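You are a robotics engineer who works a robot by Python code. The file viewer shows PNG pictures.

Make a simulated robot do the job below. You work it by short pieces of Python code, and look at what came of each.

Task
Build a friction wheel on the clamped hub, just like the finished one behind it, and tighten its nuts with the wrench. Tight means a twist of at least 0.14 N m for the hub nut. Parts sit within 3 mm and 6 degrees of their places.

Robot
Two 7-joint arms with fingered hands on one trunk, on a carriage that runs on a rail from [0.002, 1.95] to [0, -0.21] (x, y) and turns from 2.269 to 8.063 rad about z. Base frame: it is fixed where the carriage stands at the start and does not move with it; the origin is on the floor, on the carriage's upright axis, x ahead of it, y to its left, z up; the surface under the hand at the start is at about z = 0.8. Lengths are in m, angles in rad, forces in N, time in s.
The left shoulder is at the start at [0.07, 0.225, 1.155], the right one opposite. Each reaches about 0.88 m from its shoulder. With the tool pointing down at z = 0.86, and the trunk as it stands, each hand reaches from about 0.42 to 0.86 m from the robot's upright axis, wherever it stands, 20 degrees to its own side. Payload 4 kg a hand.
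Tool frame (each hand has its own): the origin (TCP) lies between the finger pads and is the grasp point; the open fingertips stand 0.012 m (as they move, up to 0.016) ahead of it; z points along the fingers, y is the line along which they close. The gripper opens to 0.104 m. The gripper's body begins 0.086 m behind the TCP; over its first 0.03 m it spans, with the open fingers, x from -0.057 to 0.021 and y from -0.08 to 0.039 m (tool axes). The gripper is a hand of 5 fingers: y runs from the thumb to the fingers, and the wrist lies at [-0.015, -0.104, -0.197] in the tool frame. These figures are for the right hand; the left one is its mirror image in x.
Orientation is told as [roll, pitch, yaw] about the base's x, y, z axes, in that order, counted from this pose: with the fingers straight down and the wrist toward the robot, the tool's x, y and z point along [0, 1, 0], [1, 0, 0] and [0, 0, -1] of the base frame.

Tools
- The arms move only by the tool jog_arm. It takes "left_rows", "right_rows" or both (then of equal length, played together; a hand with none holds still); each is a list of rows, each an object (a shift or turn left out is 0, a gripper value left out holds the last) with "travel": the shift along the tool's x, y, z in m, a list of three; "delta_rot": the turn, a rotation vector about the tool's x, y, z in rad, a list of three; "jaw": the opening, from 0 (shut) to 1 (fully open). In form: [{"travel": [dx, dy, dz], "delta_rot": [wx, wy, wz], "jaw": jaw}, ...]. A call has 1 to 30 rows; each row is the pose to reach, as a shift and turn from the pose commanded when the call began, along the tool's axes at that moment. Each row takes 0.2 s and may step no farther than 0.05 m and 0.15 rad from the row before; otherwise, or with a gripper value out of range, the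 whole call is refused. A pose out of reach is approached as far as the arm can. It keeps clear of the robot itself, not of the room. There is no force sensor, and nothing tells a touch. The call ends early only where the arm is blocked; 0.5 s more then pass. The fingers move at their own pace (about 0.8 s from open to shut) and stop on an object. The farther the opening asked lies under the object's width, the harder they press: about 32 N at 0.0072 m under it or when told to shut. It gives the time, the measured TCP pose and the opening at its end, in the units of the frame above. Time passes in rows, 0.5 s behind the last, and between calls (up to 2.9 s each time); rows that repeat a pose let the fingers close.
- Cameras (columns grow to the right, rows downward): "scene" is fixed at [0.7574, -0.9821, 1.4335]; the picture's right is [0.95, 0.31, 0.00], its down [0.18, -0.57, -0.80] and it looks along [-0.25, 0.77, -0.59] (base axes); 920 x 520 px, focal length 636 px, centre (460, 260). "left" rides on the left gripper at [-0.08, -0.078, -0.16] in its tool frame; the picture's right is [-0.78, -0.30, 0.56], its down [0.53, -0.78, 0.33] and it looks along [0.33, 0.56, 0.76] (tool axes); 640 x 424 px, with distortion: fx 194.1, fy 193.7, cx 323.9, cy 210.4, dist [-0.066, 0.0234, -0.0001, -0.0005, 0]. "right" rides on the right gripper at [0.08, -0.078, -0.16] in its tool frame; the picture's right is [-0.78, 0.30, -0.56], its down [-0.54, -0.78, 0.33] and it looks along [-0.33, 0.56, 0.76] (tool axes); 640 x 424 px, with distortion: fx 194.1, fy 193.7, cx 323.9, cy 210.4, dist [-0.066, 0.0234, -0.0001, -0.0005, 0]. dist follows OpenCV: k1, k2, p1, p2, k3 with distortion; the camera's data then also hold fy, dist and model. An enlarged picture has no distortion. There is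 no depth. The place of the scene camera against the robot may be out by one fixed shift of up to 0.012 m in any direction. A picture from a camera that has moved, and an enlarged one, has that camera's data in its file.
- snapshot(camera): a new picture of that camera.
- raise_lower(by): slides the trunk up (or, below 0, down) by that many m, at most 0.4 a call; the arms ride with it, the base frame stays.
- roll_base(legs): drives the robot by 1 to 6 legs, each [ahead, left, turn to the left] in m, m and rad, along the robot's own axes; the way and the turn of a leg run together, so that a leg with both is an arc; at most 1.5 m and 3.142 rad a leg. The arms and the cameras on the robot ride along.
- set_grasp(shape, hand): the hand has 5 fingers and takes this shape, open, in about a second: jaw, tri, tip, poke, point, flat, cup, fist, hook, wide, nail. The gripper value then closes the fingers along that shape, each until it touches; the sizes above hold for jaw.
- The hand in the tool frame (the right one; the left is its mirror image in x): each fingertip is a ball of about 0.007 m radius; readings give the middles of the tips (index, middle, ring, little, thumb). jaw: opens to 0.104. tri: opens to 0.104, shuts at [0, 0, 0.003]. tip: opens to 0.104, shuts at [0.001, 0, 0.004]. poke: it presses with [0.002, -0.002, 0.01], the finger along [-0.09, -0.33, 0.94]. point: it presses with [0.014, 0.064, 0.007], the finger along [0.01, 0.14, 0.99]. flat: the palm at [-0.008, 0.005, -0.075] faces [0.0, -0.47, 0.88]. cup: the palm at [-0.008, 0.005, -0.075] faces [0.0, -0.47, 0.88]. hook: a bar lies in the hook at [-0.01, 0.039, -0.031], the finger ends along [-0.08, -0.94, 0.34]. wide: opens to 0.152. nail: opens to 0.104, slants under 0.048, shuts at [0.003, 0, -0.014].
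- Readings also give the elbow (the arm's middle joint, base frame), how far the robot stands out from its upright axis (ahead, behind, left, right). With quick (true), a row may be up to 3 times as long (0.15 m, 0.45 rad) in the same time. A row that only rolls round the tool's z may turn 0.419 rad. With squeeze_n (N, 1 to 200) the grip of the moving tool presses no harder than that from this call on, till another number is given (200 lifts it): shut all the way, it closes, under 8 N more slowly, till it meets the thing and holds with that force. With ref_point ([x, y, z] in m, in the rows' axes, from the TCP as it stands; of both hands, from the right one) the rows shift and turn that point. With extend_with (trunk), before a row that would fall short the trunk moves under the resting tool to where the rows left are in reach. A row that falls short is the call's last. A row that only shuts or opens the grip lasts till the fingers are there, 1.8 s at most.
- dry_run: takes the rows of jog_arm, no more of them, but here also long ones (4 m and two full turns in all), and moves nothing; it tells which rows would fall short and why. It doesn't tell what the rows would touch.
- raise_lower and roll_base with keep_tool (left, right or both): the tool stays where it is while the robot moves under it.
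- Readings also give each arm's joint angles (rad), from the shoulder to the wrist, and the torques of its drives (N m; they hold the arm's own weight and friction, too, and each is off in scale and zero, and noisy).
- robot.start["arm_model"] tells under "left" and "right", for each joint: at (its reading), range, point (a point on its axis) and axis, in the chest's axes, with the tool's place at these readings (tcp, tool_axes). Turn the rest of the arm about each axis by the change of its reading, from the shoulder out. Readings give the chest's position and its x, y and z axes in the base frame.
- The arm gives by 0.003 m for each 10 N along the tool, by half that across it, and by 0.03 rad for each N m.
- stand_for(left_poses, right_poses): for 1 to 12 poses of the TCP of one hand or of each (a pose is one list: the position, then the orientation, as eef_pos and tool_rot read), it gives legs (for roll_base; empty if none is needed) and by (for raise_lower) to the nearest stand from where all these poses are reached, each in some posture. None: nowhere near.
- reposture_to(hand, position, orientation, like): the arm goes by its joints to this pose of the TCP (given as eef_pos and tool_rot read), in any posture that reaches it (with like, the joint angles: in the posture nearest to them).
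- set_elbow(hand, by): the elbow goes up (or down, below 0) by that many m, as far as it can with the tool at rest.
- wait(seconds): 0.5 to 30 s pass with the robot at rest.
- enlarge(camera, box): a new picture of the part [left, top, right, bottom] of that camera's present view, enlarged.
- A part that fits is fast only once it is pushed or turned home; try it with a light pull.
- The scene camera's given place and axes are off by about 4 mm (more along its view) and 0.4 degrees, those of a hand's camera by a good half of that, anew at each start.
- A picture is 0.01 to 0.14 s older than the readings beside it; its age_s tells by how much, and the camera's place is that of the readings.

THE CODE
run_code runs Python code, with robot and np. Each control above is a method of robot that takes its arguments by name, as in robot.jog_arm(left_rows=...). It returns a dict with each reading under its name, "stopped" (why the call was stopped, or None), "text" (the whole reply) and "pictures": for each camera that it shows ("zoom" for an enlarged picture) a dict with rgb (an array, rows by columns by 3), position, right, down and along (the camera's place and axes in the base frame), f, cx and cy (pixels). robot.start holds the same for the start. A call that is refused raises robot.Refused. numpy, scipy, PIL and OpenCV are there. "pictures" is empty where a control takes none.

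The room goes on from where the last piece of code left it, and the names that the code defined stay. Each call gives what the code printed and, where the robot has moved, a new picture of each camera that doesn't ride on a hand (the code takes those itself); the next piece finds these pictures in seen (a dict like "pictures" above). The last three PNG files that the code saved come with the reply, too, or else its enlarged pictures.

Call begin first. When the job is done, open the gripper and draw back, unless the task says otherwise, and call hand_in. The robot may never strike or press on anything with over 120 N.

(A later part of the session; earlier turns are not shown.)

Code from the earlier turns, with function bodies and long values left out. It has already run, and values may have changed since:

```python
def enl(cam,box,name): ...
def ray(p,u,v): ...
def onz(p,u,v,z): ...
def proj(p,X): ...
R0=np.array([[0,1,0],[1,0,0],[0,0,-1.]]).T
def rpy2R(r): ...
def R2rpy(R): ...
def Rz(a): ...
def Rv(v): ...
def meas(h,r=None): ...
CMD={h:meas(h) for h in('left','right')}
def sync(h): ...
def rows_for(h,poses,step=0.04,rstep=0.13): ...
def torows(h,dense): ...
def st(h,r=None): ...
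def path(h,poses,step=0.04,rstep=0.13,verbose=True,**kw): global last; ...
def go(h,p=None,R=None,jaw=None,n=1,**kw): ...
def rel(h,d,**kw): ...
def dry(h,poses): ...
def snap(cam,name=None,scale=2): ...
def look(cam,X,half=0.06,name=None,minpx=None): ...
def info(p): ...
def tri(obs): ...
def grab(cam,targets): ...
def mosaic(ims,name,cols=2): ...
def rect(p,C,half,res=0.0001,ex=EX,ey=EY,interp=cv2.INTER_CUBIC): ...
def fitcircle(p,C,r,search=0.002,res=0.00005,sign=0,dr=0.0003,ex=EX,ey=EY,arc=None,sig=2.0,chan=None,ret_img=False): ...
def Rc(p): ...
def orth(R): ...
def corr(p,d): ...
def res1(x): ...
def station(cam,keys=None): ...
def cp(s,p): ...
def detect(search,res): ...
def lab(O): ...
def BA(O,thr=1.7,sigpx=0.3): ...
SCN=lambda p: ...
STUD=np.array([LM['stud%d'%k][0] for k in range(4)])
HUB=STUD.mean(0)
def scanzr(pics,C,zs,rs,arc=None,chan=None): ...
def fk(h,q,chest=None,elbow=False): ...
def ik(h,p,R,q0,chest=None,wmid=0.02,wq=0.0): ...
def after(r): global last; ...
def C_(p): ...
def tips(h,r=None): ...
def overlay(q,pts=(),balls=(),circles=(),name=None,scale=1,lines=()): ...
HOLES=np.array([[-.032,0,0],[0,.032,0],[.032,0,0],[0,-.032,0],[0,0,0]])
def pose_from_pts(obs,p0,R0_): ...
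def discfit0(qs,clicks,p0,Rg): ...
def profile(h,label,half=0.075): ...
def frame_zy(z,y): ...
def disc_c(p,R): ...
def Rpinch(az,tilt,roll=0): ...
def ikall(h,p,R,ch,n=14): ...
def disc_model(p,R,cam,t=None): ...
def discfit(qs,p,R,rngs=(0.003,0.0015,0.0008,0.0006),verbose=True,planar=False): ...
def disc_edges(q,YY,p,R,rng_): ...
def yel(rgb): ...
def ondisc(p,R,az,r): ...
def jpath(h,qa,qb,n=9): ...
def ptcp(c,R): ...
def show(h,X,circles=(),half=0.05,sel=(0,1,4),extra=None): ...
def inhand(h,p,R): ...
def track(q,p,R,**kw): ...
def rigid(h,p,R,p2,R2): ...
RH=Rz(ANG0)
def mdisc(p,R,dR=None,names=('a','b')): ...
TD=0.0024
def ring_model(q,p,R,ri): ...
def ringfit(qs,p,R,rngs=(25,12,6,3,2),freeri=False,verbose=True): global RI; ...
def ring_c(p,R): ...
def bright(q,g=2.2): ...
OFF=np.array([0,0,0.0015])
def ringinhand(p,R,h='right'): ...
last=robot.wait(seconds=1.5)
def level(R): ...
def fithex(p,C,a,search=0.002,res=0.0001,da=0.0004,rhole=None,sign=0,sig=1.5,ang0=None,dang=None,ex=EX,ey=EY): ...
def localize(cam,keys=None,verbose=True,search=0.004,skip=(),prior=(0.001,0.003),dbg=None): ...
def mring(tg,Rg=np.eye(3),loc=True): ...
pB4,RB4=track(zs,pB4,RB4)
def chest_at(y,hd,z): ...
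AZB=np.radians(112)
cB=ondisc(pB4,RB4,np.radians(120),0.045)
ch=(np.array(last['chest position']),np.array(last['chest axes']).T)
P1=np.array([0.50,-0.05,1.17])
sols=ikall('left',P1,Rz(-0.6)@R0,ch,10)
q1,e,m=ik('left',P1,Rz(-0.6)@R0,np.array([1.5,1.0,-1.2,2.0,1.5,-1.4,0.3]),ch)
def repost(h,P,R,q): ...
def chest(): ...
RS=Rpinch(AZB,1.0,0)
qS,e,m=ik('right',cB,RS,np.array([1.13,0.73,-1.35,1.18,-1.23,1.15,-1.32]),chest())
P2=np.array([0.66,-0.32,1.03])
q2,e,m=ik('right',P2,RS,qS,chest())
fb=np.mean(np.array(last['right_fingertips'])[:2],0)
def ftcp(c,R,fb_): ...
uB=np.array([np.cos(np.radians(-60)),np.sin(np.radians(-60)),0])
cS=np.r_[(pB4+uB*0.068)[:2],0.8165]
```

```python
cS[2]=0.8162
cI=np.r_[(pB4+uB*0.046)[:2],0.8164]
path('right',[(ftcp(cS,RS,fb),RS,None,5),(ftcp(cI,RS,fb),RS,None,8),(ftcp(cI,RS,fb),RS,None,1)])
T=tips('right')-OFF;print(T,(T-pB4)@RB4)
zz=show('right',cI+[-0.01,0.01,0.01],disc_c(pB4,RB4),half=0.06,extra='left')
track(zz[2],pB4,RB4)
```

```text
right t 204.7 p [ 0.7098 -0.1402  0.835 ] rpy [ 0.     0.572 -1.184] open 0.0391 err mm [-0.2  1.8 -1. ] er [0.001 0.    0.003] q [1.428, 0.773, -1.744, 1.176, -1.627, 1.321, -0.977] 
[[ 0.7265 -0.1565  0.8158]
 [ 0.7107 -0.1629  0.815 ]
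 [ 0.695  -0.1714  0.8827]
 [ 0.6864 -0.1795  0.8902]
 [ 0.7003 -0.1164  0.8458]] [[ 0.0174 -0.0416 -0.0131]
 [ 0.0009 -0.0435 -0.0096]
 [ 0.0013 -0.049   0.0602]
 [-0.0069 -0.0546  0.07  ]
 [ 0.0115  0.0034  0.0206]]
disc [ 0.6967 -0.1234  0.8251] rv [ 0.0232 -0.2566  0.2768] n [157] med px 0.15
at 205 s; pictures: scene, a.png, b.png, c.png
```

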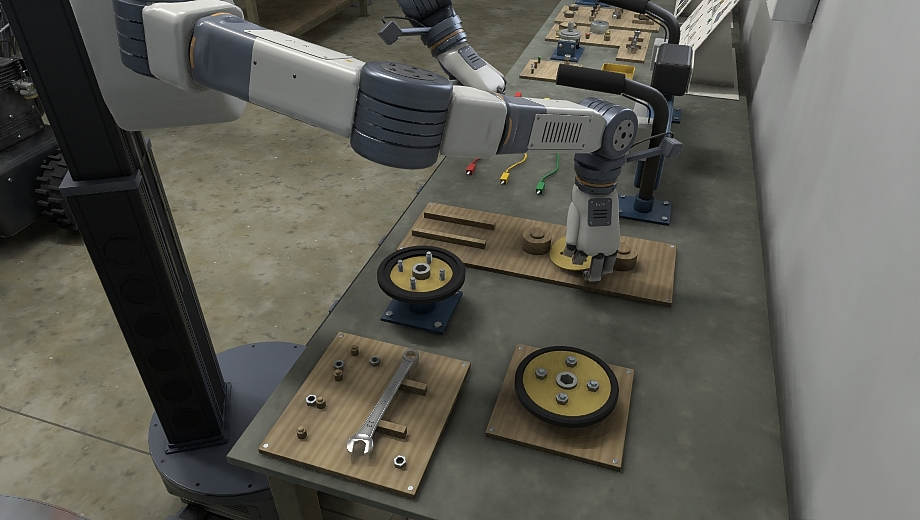

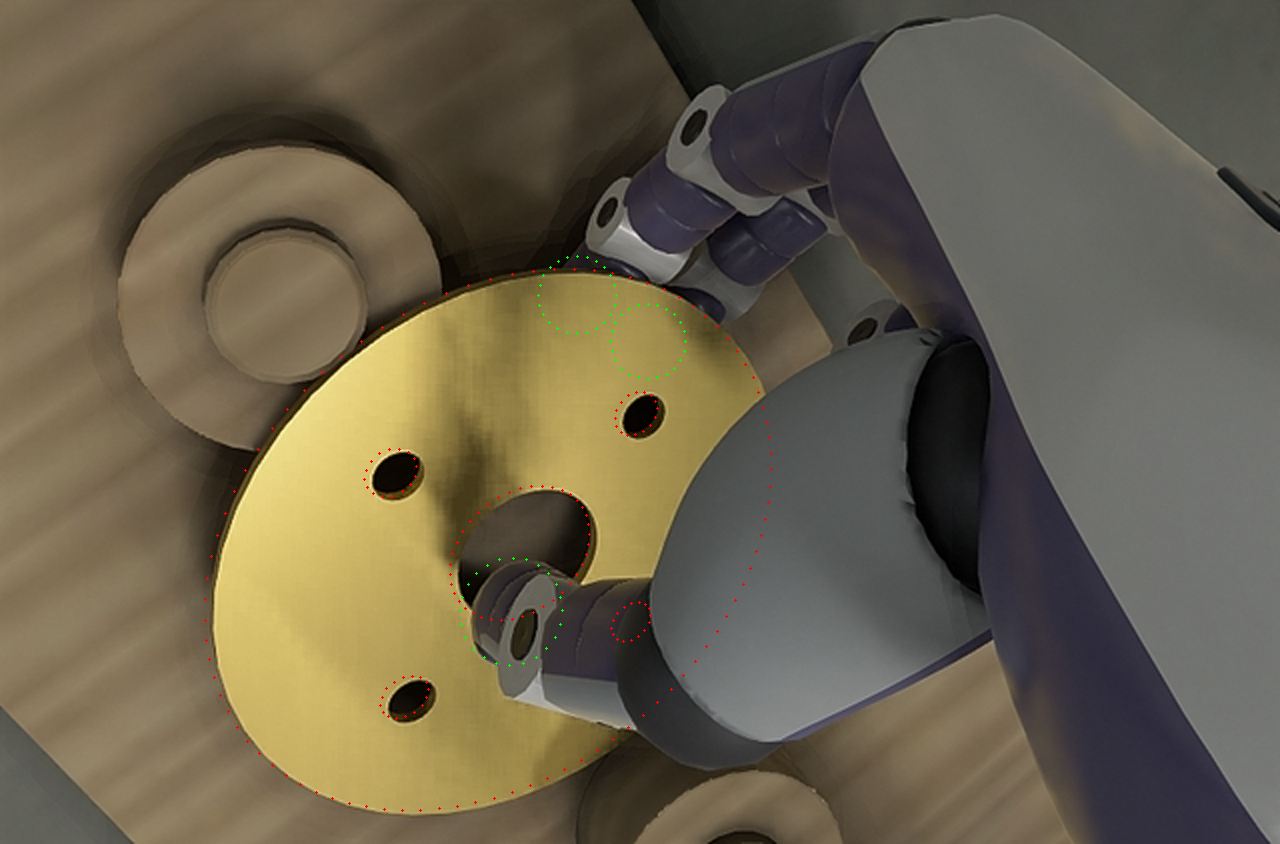

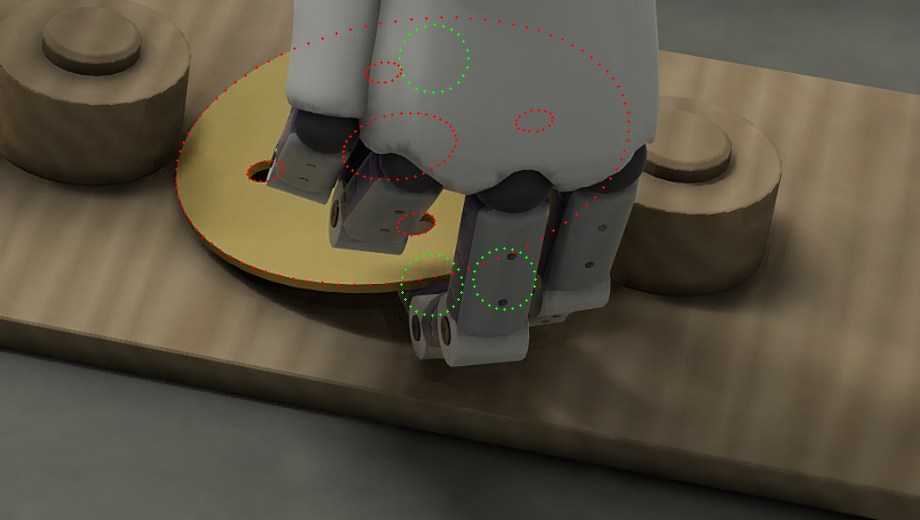

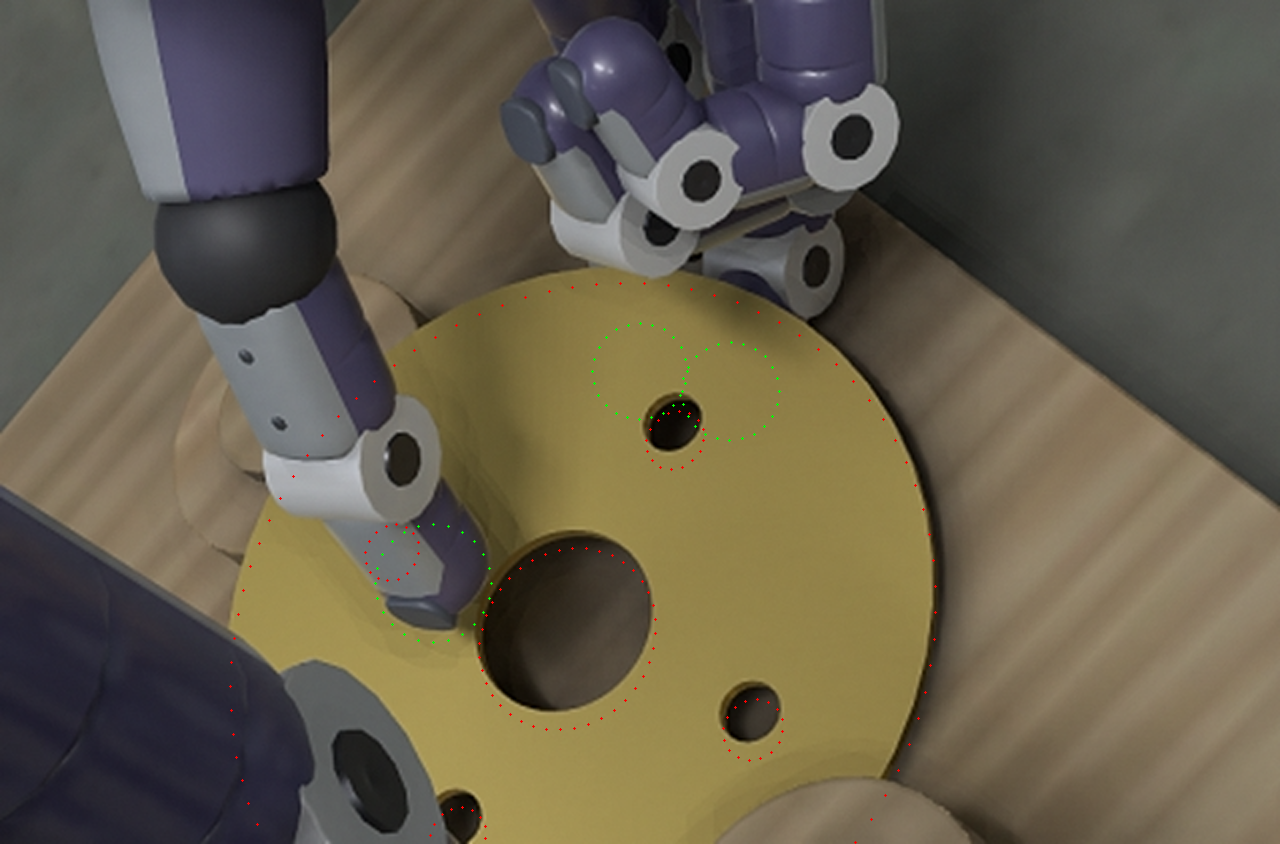

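```python
def fbj(j): return np.array([0.0,0.0068+0.0525*j,0.004])
P=[]
for s in np.linspace(0,1,6)[1:]:
    R=Rpinch(AZB,1.0-0.35*s,-0.2*s);P.append((ftcp(cI+[0,0,0.009*s],R,fbj(0.4)),R,None))
for s,j in zip(np.linspace(0,1,5)[1:],(0.33,0.26,0.19,0.12)):
    R=Rpinch(AZB,0.65-0.13*s,-0.2);P.append((ftcp(cI+[0,0,0.009+0.003*s],R,fbj(j)),R,j,2))
path('right',P,squeeze_n=10)
zz=show('right',cI+[-0.01,0.01,0.01],(),half=0.06,extra='left')
pB5,RB5=track(zz[2],pB4+[0,0,0.003],RB4)
T=tips('right')-OFF;print((T-pB5)@RB5)
```

```text
right t 207.8 p [ 0.7155 -0.1593  0.8416] rpy [ 0.339  1.018 -0.795] open 0.0145 err mm [ 0.2  0.5 -1.4] er [ 0.003 -0.001  0.   ] q [1.223, 0.974, -1.515, 1.14, -1.251, 1.051, -1.531] 
disc [ 0.6954 -0.1227  0.8267] rv [-0.1825 -0.2277  0.2402] n [191] med px 0.12
[[ 0.0208 -0.0402 -0.009 ]
 [ 0.0042 -0.0451 -0.0103]
 [-0.0001 -0.108   0.0231]
 [-0.0096 -0.1161  0.0265]
 [ 0.0133 -0.0423  0.006 ]]
at 208 s; pictures: scene, a.png, b.png, c.png
```

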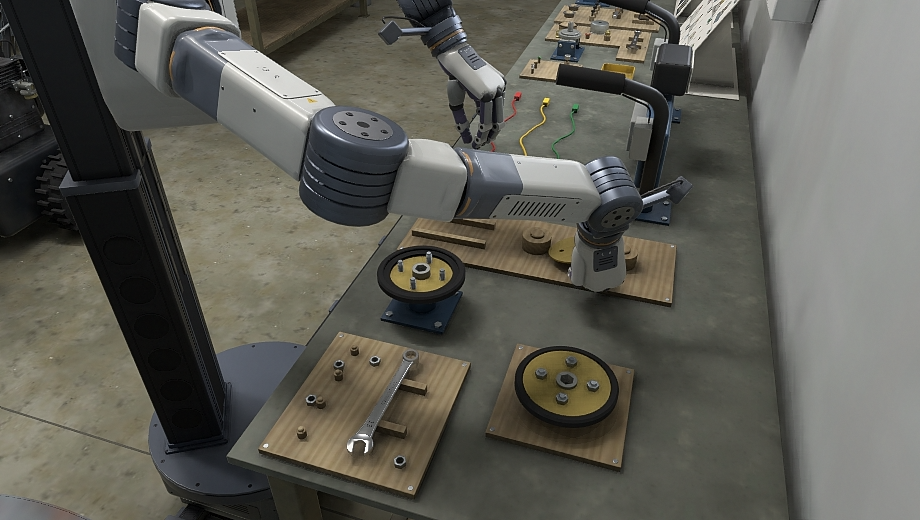

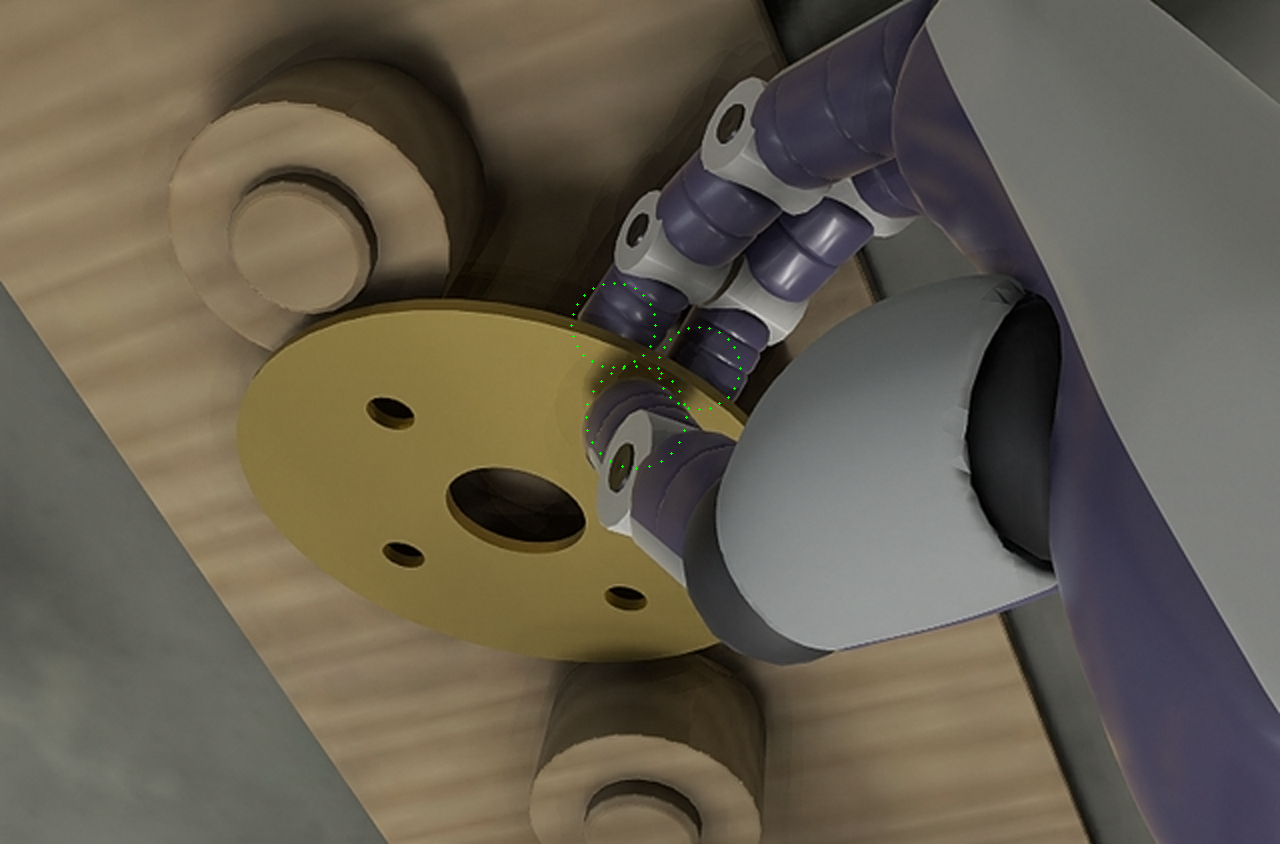

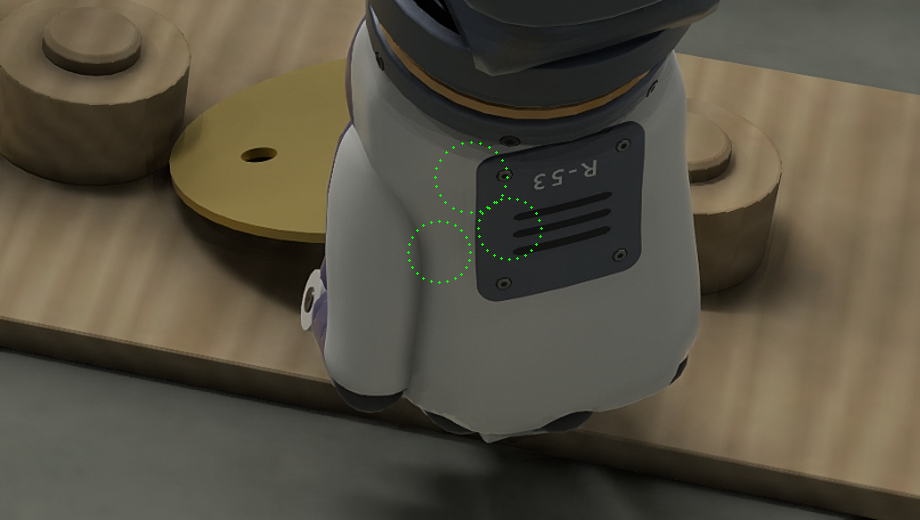

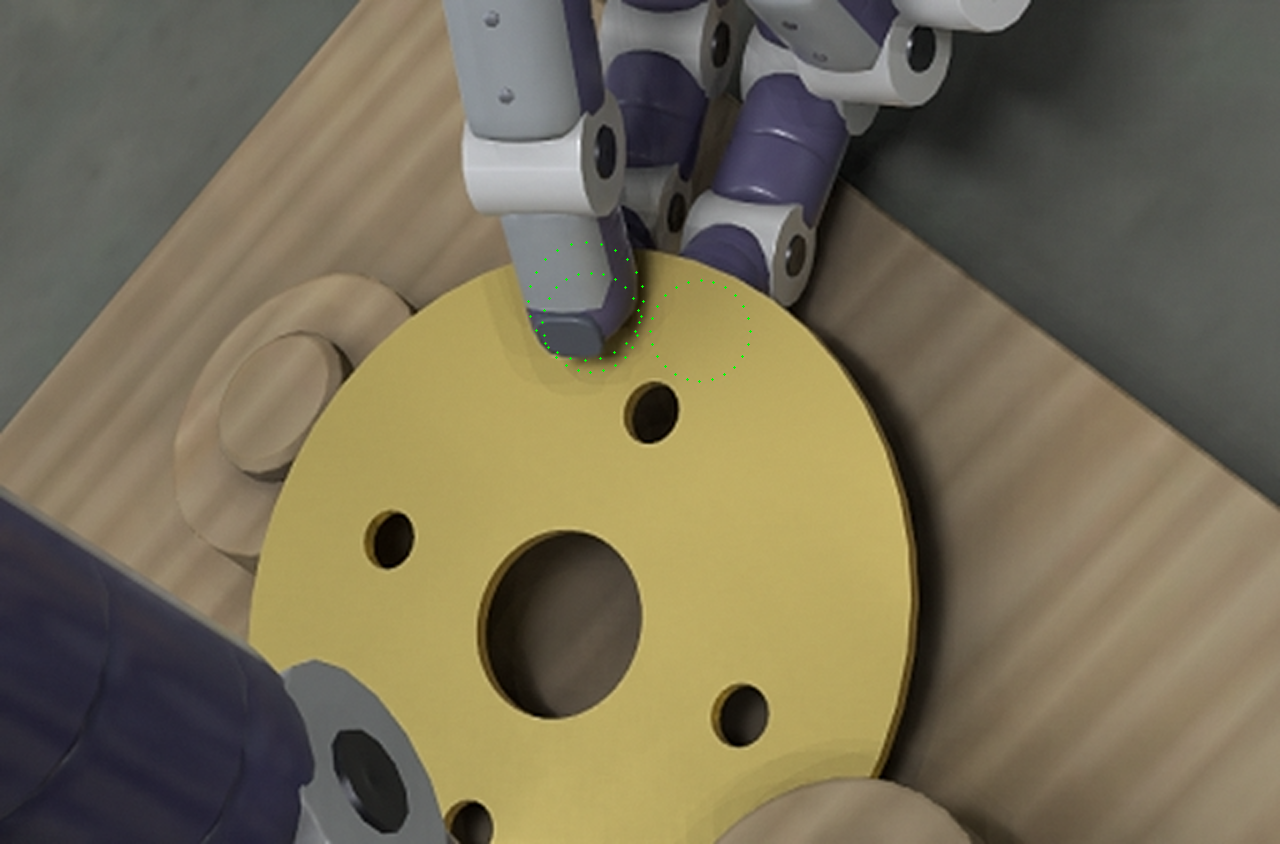

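```python
print(last['right_fingertips'])
t,R=CMD['right'];c=t+R@np.array([0,0.0068*0,0.0035])
cPn=tips('right')[[0,1]].mean(0)*0.5+tips('right')[4]*0.5;print(cPn,c)
path('right',[(t,R,0.0,1),(t,R,None,2)],squeeze_n=15)
print(last['right_fingertips'])
R2=Rpinch(AZB,0.3,-0.15)
path('right',[(c+[0,0,0.008]-R2@[0,0,0.0035],R2,None,5)])
R3=Rpinch(AZB,0.0,0)
path('right',[(c+[0,0,0.035]-R3@[0,0,0.0035],R3,None,7)],squeeze_n=25)
print(last['right_fingertips'])
g=np.array([pB5[0],pB5[1],c[2]+0.035-0.005])
zl=C_(look('left',g,0.07));zr=look('right',g,0.07,'b')
pB6,RB6=track(zl,g,Rv([-0.09,-0.03,0])@Rz(0.24));inhand('right',pB6,RB6)
overlay(zl,circles=disc_c(pB6,RB6),name='a',scale=2);
```

```text
[[0.0083, 0.0111, 0.0032], [-0.009, 0.0123, 0.0022], [-0.0259, -0.0037, -0.0652], [-0.0368, -0.0056, -0.0718], [0.0009, -0.0034, -0.0014]]
[ 0.7171 -0.1602  0.8378] [ 0.7141 -0.157   0.8413]
right t 208.8 p [ 0.7155 -0.1592  0.8416] rpy [ 0.338  1.018 -0.793] open 0.0096 err mm [ 0.2  0.6 -1.4] er [ 0.002 -0.001  0.003] q [1.225, 0.974, -1.517, 1.141, -1.253, 1.049, -1.531] 
[[0.0082, 0.0098, 0.0029], [-0.0097, 0.0103, 0.0021], [-0.0259, -0.0037, -0.0652], [-0.0368, -0.0056, -0.0718], [0.0006, -0.002, -0.0009]]
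right t 210.2 p [ 0.7144 -0.1594  0.8485] rpy [ 0.455  1.238 -0.706] open 0.0092 err mm [-1.   0.7 -1.8] er [0.002 0.    0.003] q [1.129, 0.951, -1.403, 0.995, -1.012, 1.121, -1.714] 
right t 212.0 p [ 0.715  -0.1593  0.8763] rpy [2.802 1.564 1.621] open 0.0046 err mm [-0.4  1.   0. ] er [0.007 0.    0.006] q [1.07, 0.846, -1.283, 0.693, -0.756, 1.4, -1.834] 
[[0.0097, 0.0098, 0.0034], [-0.0082, 0.0092, 0.0023], [-0.0259, -0.0037, -0.0652], [-0.0368, -0.0056, -0.0718], [0.0004, -0.0029, 0.0009]]
disc [ 0.6943 -0.1173  0.8706] rv [-0.0706  0.0028  0.1806] n [172] med px 0.09
  in hand: centre [-3.1524  4.4581 46.674 ] droop deg 4.2 roll deg 1.5 hole az 102.0
at 212 s; pictures: scene, b.png, a.png
```

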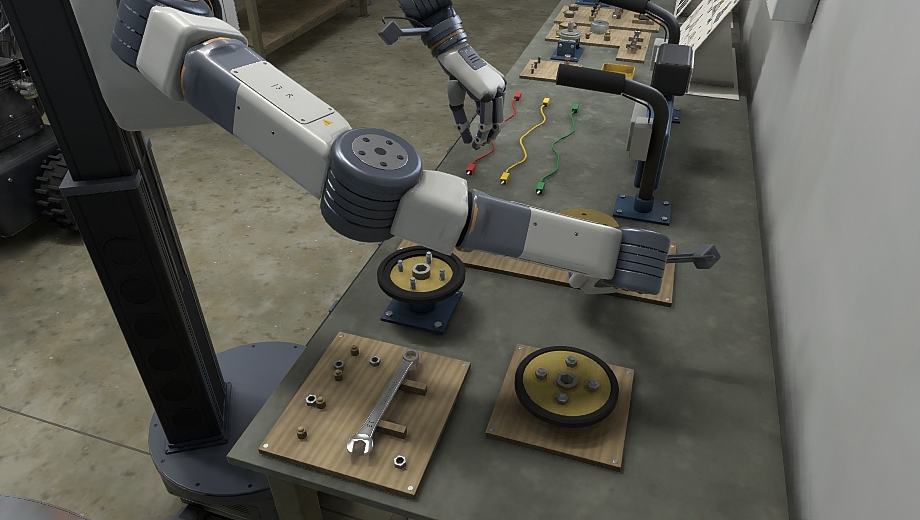

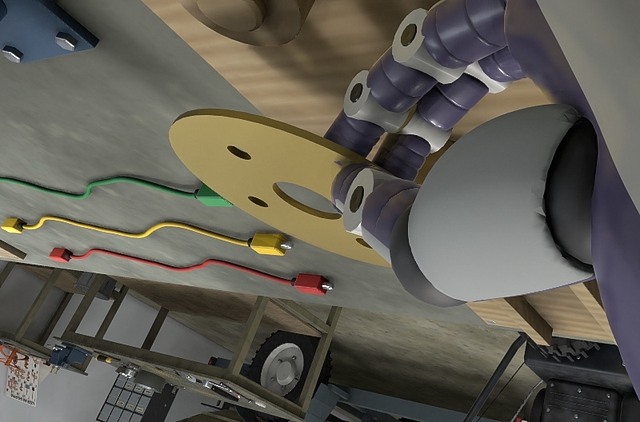

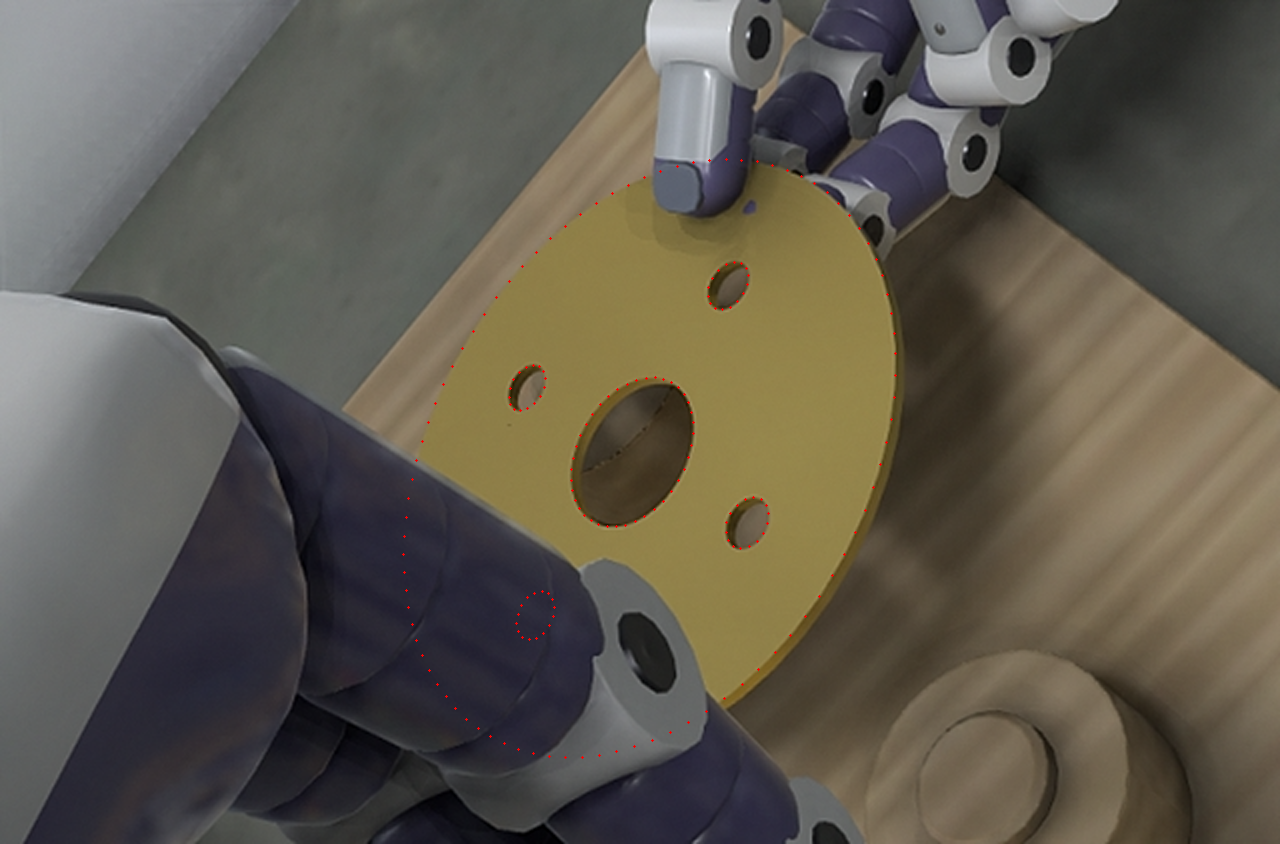

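```python
RING=(np.array([0.4886,-0.3118,0.8637]),np.eye(3))
t1,R1=rigid('right',pB6,RB6,pB6+[-0.02,-0.02,0.04],level(RB6))
tg=np.array([HUB[0],HUB[1],0.912])
t2,R2=rigid('right',pB6,RB6,tg,RH)
print(t2,dry('right',[(t1,R1,None),(t2,R2,None)]))
path('right',[(t1,R1,None,4),(t2,R2,None,12)])
RLc=Rz(-1.5)@R0
print(dry('left',[([0.56,-0.19,0.98],RLc,None)]))
path('left',[([0.56,-0.19,0.98],RLc,None)])
dL=localize('left',search=0.005,prior=(0.002,0.005),dbg='c')
zl=corr(look('left',tg-[0,0,0.015],0.075),dL)
pB7,RB7=track(zl,tg,RH);inhand('right',pB7,RB7)
overlay(zl,circles=disc_c(pB7,RB7)+ring_c(*RING)[:1],name='a',scale=2);zr=look('right',HUB,0.07,'b')
```

```text
[ 0.5012 -0.3576  0.9145] every row is in reach
right fingertips at the last pose, as now bent (base frame): [[0.51, -0.352, 0.905], [0.493, -0.356, 0.905], [0.49, -0.427, 0.913], [0.479, -0.435, 0.914], [0.502, -0.357, 0.917]]
right t 215.8 p [ 0.4996 -0.3572  0.913 ] rpy [2.849 1.5   1.487] open 0.0048 err mm [-1.6  0.4 -1.5] er [0.001 0.003 0.007] q [0.658, 1.806, -1.47, 1.773, -0.176, 0.962, -2.241] 
left hand would fall short: row 1 (row 1: the arm would meet the robot's body; short by 0.006 m and 0.07 rad; no clear posture reaches the last pose from here; it does with the tool turned by [0.017, -0.262, 0.0] rad about the base axes; with extend_with the robot looks for a place from which the rows are in reach)
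left fingertips at the last pose, as now bent (base frame): [[0.554, -0.202, 0.977], [0.571, -0.2, 0.977], [0.585, -0.182, 1.036], [0.596, -0.18, 1.043], [0.56, -0.18, 0.978]]
!! None 0086, 0.0033], [-0.0259, -0.0037, -0.0652], [-0.0368, -0.0056, -0.0718], [0.0025, -0.0023, -0.0007]]
right_joint angles: [0.681, 1.808, -1.487, 1.777, -0.18, 0.955, -2.234]
right_joint torques: [3.56, 12.25, 7.25, -0.2, 0.9, 0.71, 0.02]
right_elbow: [0.3216, -0.652, 1.2336]
left joints allow a turn about the tool's z of: [0.0, -1.222]
trunk travel left (down, up): [-0.683, 0.257]
robot x, y, heading: [-0.0014, -0.191, 0.545]
stands out: [1.344, 0.233, 2.077, 0.647]
chest position: [-0.0003, -0.1903, 1.1864]
chest axes: [[0.8523, 0.5231, -0.0003], [-0.5231, 0.8523, -0.0005], [0.0, 0.0006, 1.0]]
left t 218.3 p [ 0.5573 -0.1851  0.9811] rpy [ 0.004  0.    -1.44 ] open 0.0076 err mm [-2.7  4.9  1.1] er [ 0.    -0.004  0.06 ] q [1.51, -0.37, -1.482, 0.766, 1.96, -1.196, -0.949] 
left loc stud3:0.5 ns0:0.6 ns1:0.6 ds0:0.1 hb1:2.2 hb2:2.2 d [ 2.2  1.9  1.5 11.  -3.4 -2.6]
disc [ 0.4876 -0.3108  0.9103] rv [ 0.0184  0.0415 -0.0198] n [227] med px 0.11
  in hand: centre [-3.6311  4.729  47.3196] droop deg 2.3 roll deg 3.3 hole az 103.0
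at 218 s; pictures: scene, c.png, a.png, b.png
```

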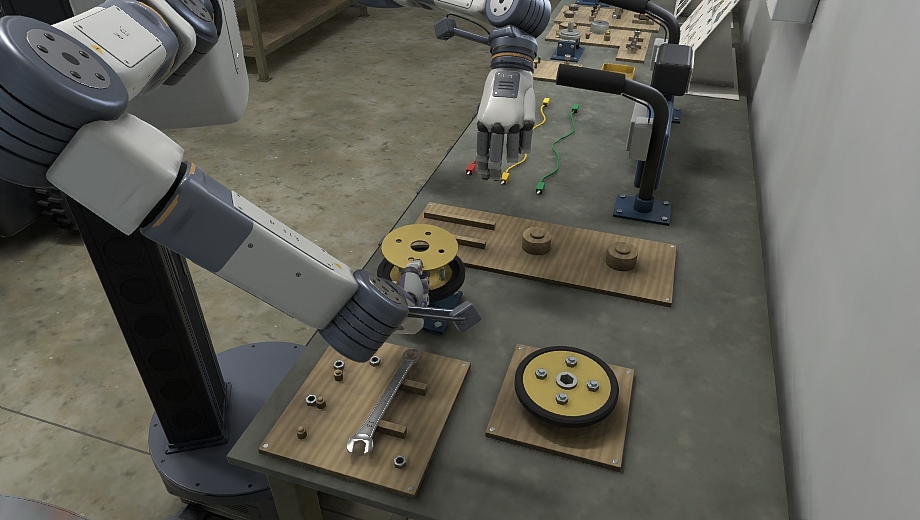

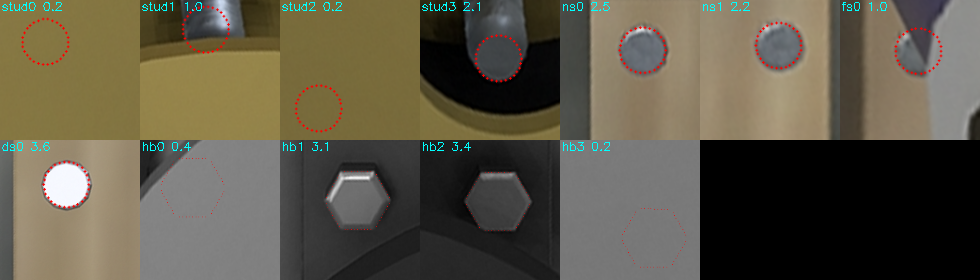

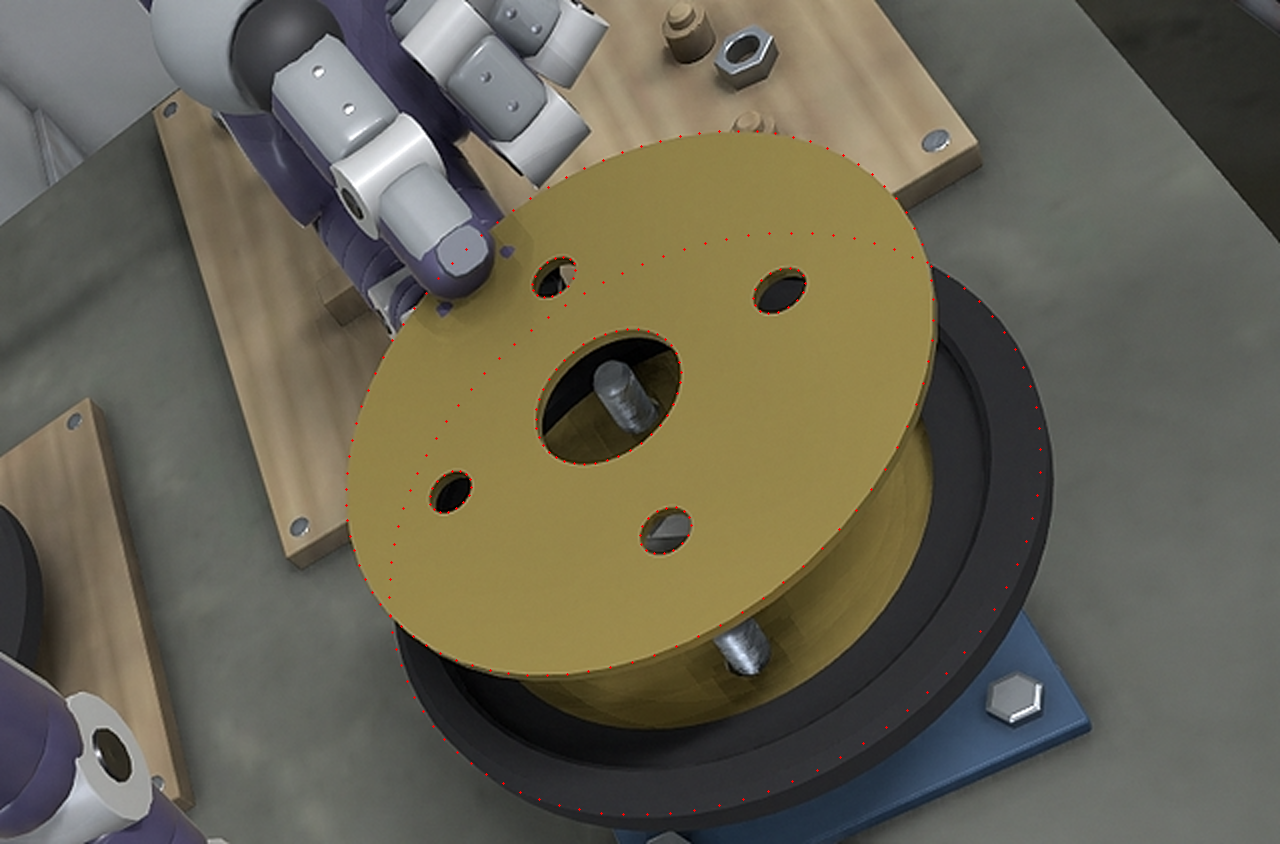

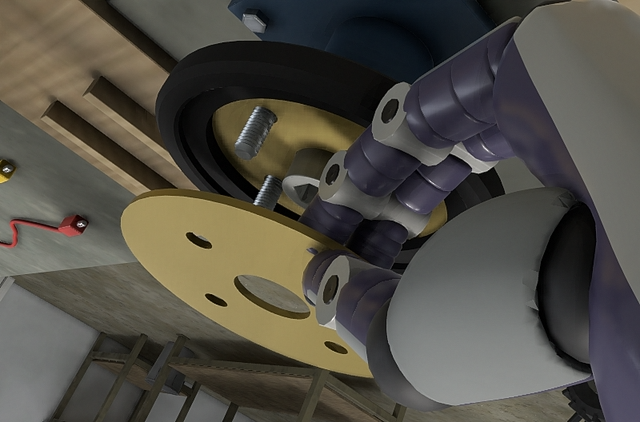

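```python
last=robot.wait(seconds=0.5)
dL=localize('left',search=0.005,prior=(0.002,0.005))
def md2(p,R,usescene=True):
    zs=C_(look('scene',p-[0,0,0.005],0.06));zl=corr(look('left',p-[0,0,0.005],0.07),dL)
    p,R=track(zl,p,R,verbose=False)
    p,R=discfit([zl,zs] if usescene else [zl],p,R,rngs=(0.002,0.001,0.0006,0.0006))
    print('  off hub mm',np.round((p-HUB)*1000,2),' holes-studs',np.round((p+HOLES[:4]@R.T-TD*R[:,2]-STUD)*1000,1).tolist())
    overlay(zl,circles=disc_c(p,R),name='a',scale=2);overlay(zs,circles=disc_c(p,R),name='b')
    return p,R
pB7,RB7=md2(pB7,RB7)
def disc_on_far(tilt,dz,azd=np.radians(100)):
    R=Rv(np.array([-np.sin(azd),np.cos(azd),0])*tilt)@RH
    return STUD[1]+[0,0,dz]-R@(HOLES[1]-[0,0,TD]),R
pt,Rt=disc_on_far(np.radians(15),0.004);print(pt,Rt[:,2])
t2,R2=rigid('right',pB7,RB7,pt,Rt)
path('right',[(t2+[0,0,0.008],R2,None,4),(t2,R2,None,4),(t2,R2,None,1)])
pB7,RB7=md2(pt,Rt);inhand('right',pB7,RB7);zr=look('right',HUB,0.06,'c')
```

```text
left loc ns0:0.2 ns1:0.3 ds0:0.1 hb1:1.9 hb2:1.2 d [ 3.5  4.3  1.4 10.2 -1.8 -6.1]
disc [ 0.4852 -0.311   0.9112] rv [0.0119 0.0913 0.0141] n [221, 248] med px 0.20
  off hub mm [-3.05  0.23 33.27]  holes-studs [[-3.1, -0.3, 33.8], [-3.8, 0.2, 31.4], [-3.4, 0.8, 27.9], [-2.8, 0.3, 30.4]]
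[ 0.488  -0.3096  0.8924] [-0.0449  0.2549  0.9659]
right t 220.7 p [ 0.5019 -0.3534  0.9087] rpy [ 0.45   1.329 -0.912] open 0.0047 err mm [-0.4 -0.  -1.3] er [0.007 0.001 0.006] q [0.579, 1.906, -1.307, 1.958, -0.501, 0.709, -1.977] 
disc [ 0.4893 -0.3088  0.8932] rv [-0.2409 -0.0627 -0.0104] n [258, 35] med px 0.18
  off hub mm [ 0.99  2.45 15.2 ]  holes-studs [[1.2, 1.9, 10.9], [1.6, 0.9, 5.3], [1.0, 1.9, 14.9], [0.6, 2.8, 20.4]]
  in hand: centre [-4.0339  3.3284 48.1472] droop deg 1.8 roll deg 5.4 hole az 102.0
at 221 s; pictures: scene, a.png, b.png, c.png
```

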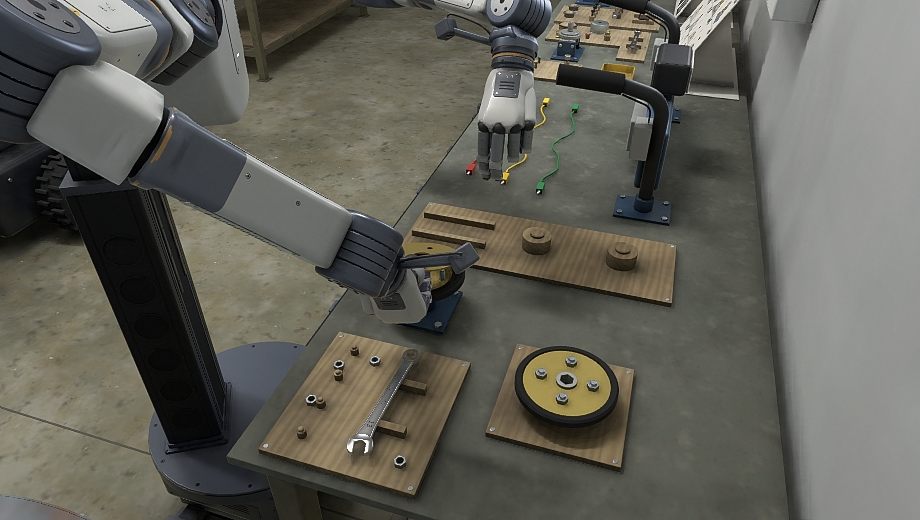

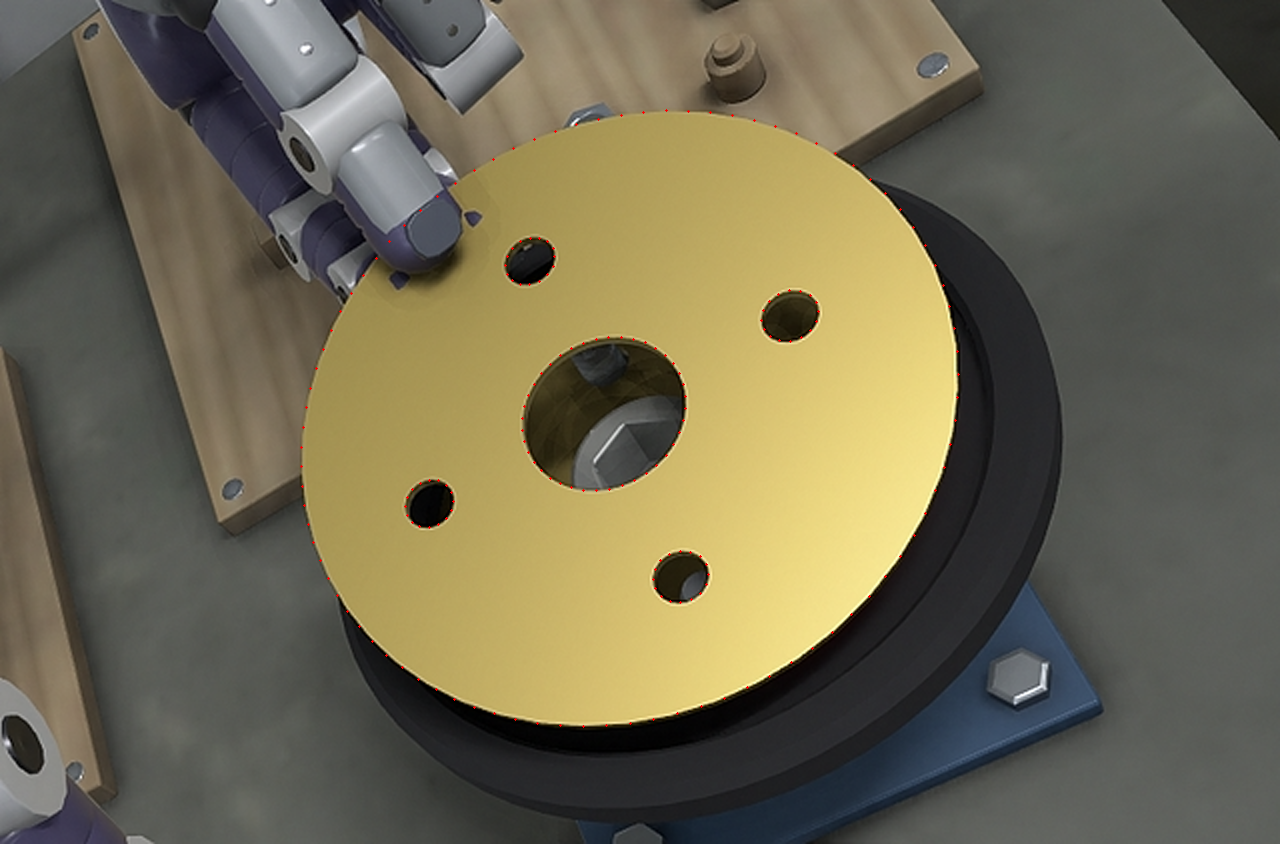

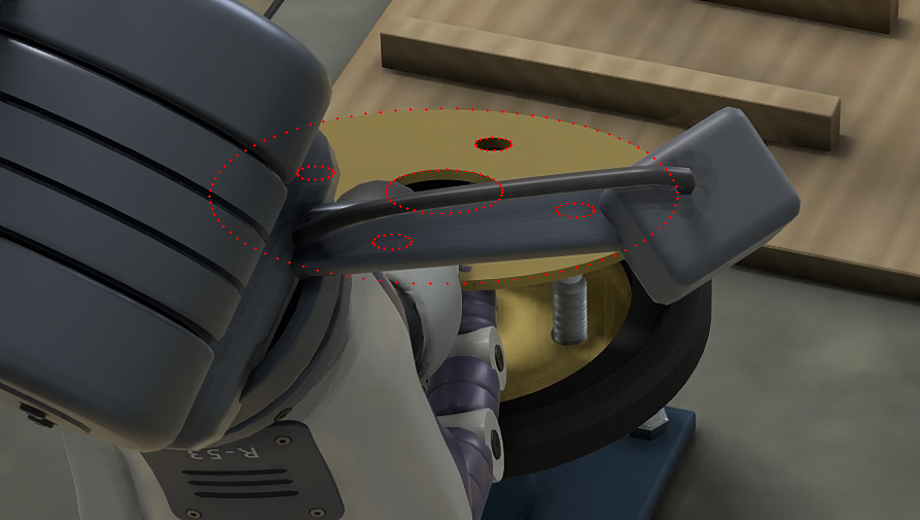

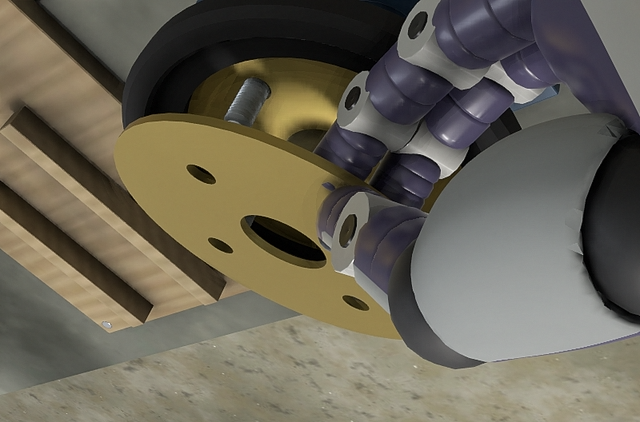

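```python
pt,Rt=disc_on_far(np.radians(14.5),0.0015)
t2,R2=rigid('right',pB7,RB7,pt,Rt)
path('right',[(t2,R2,None,2)])
pB7,RB7=md2(pt,Rt,False)
e=(pB7+RB7@(HOLES[1]-[0,0,TD])-STUD[1]);print(e*1000)
if np.linalg.norm(e[:2])<0.003 and e[2]>-0.0005:
    t,R=CMD['right'];d=np.r_[-e[:2],0]
    path('right',[(t+d,R,None,1),(t+d-[0,0,e[2]+0.002],R,None,2)])
    pB7,RB7=md2(pB7+d-[0,0,e[2]+0.002],RB7,False)
inhand('right',pB7,RB7);zr=look('left',STUD[1],0.015,'c')
```

```text
right t 221.6 p [ 0.5014 -0.3534  0.9056] rpy [ 0.362  1.334 -0.999] open 0.0047 err mm [-0.2  0.6 -1. ] er [ 0.008  0.001 -0.002] q [0.565, 1.899, -1.295, 1.951, -0.515, 0.719, -1.953] 
disc [ 0.4882 -0.3096  0.8891] rv [-0.2565 -0.0458 -0.0099] n [258] med px 0.11
  off hub mm [-0.11  1.66 11.17]  holes-studs [[0.1, 1.1, 7.4], [0.4, -0.0, 0.8], [-0.1, 1.0, 10.3], [-0.4, 2.1, 16.9]]
[ 0.4205 -0.0289  0.8166]
right t 222.7 p [ 0.5019 -0.3524  0.9045] rpy [ 0.365  1.332 -0.997] open 0.0046 err mm [0.7 1.6 0.7] er [ 0.007 -0.    -0.002] q [0.564, 1.895, -1.297, 1.951, -0.517, 0.716, -1.953] 
disc [ 0.4881 -0.3095  0.8871] rv [-0.2523 -0.0598 -0.0118] n [257] med px 0.11
  off hub mm [-0.18  1.8   9.11]  holes-studs [[0.1, 1.3, 4.9], [0.5, 0.1, -1.1], [-0.1, 1.1, 8.7], [-0.6, 2.2, 14.7]]
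  in hand: centre [-5.5072  5.1619 47.2344] droop deg 2.1 roll deg 4.6 hole az 102.1
at 223 s; pictures: scene, a.png, b.png, c.png
```

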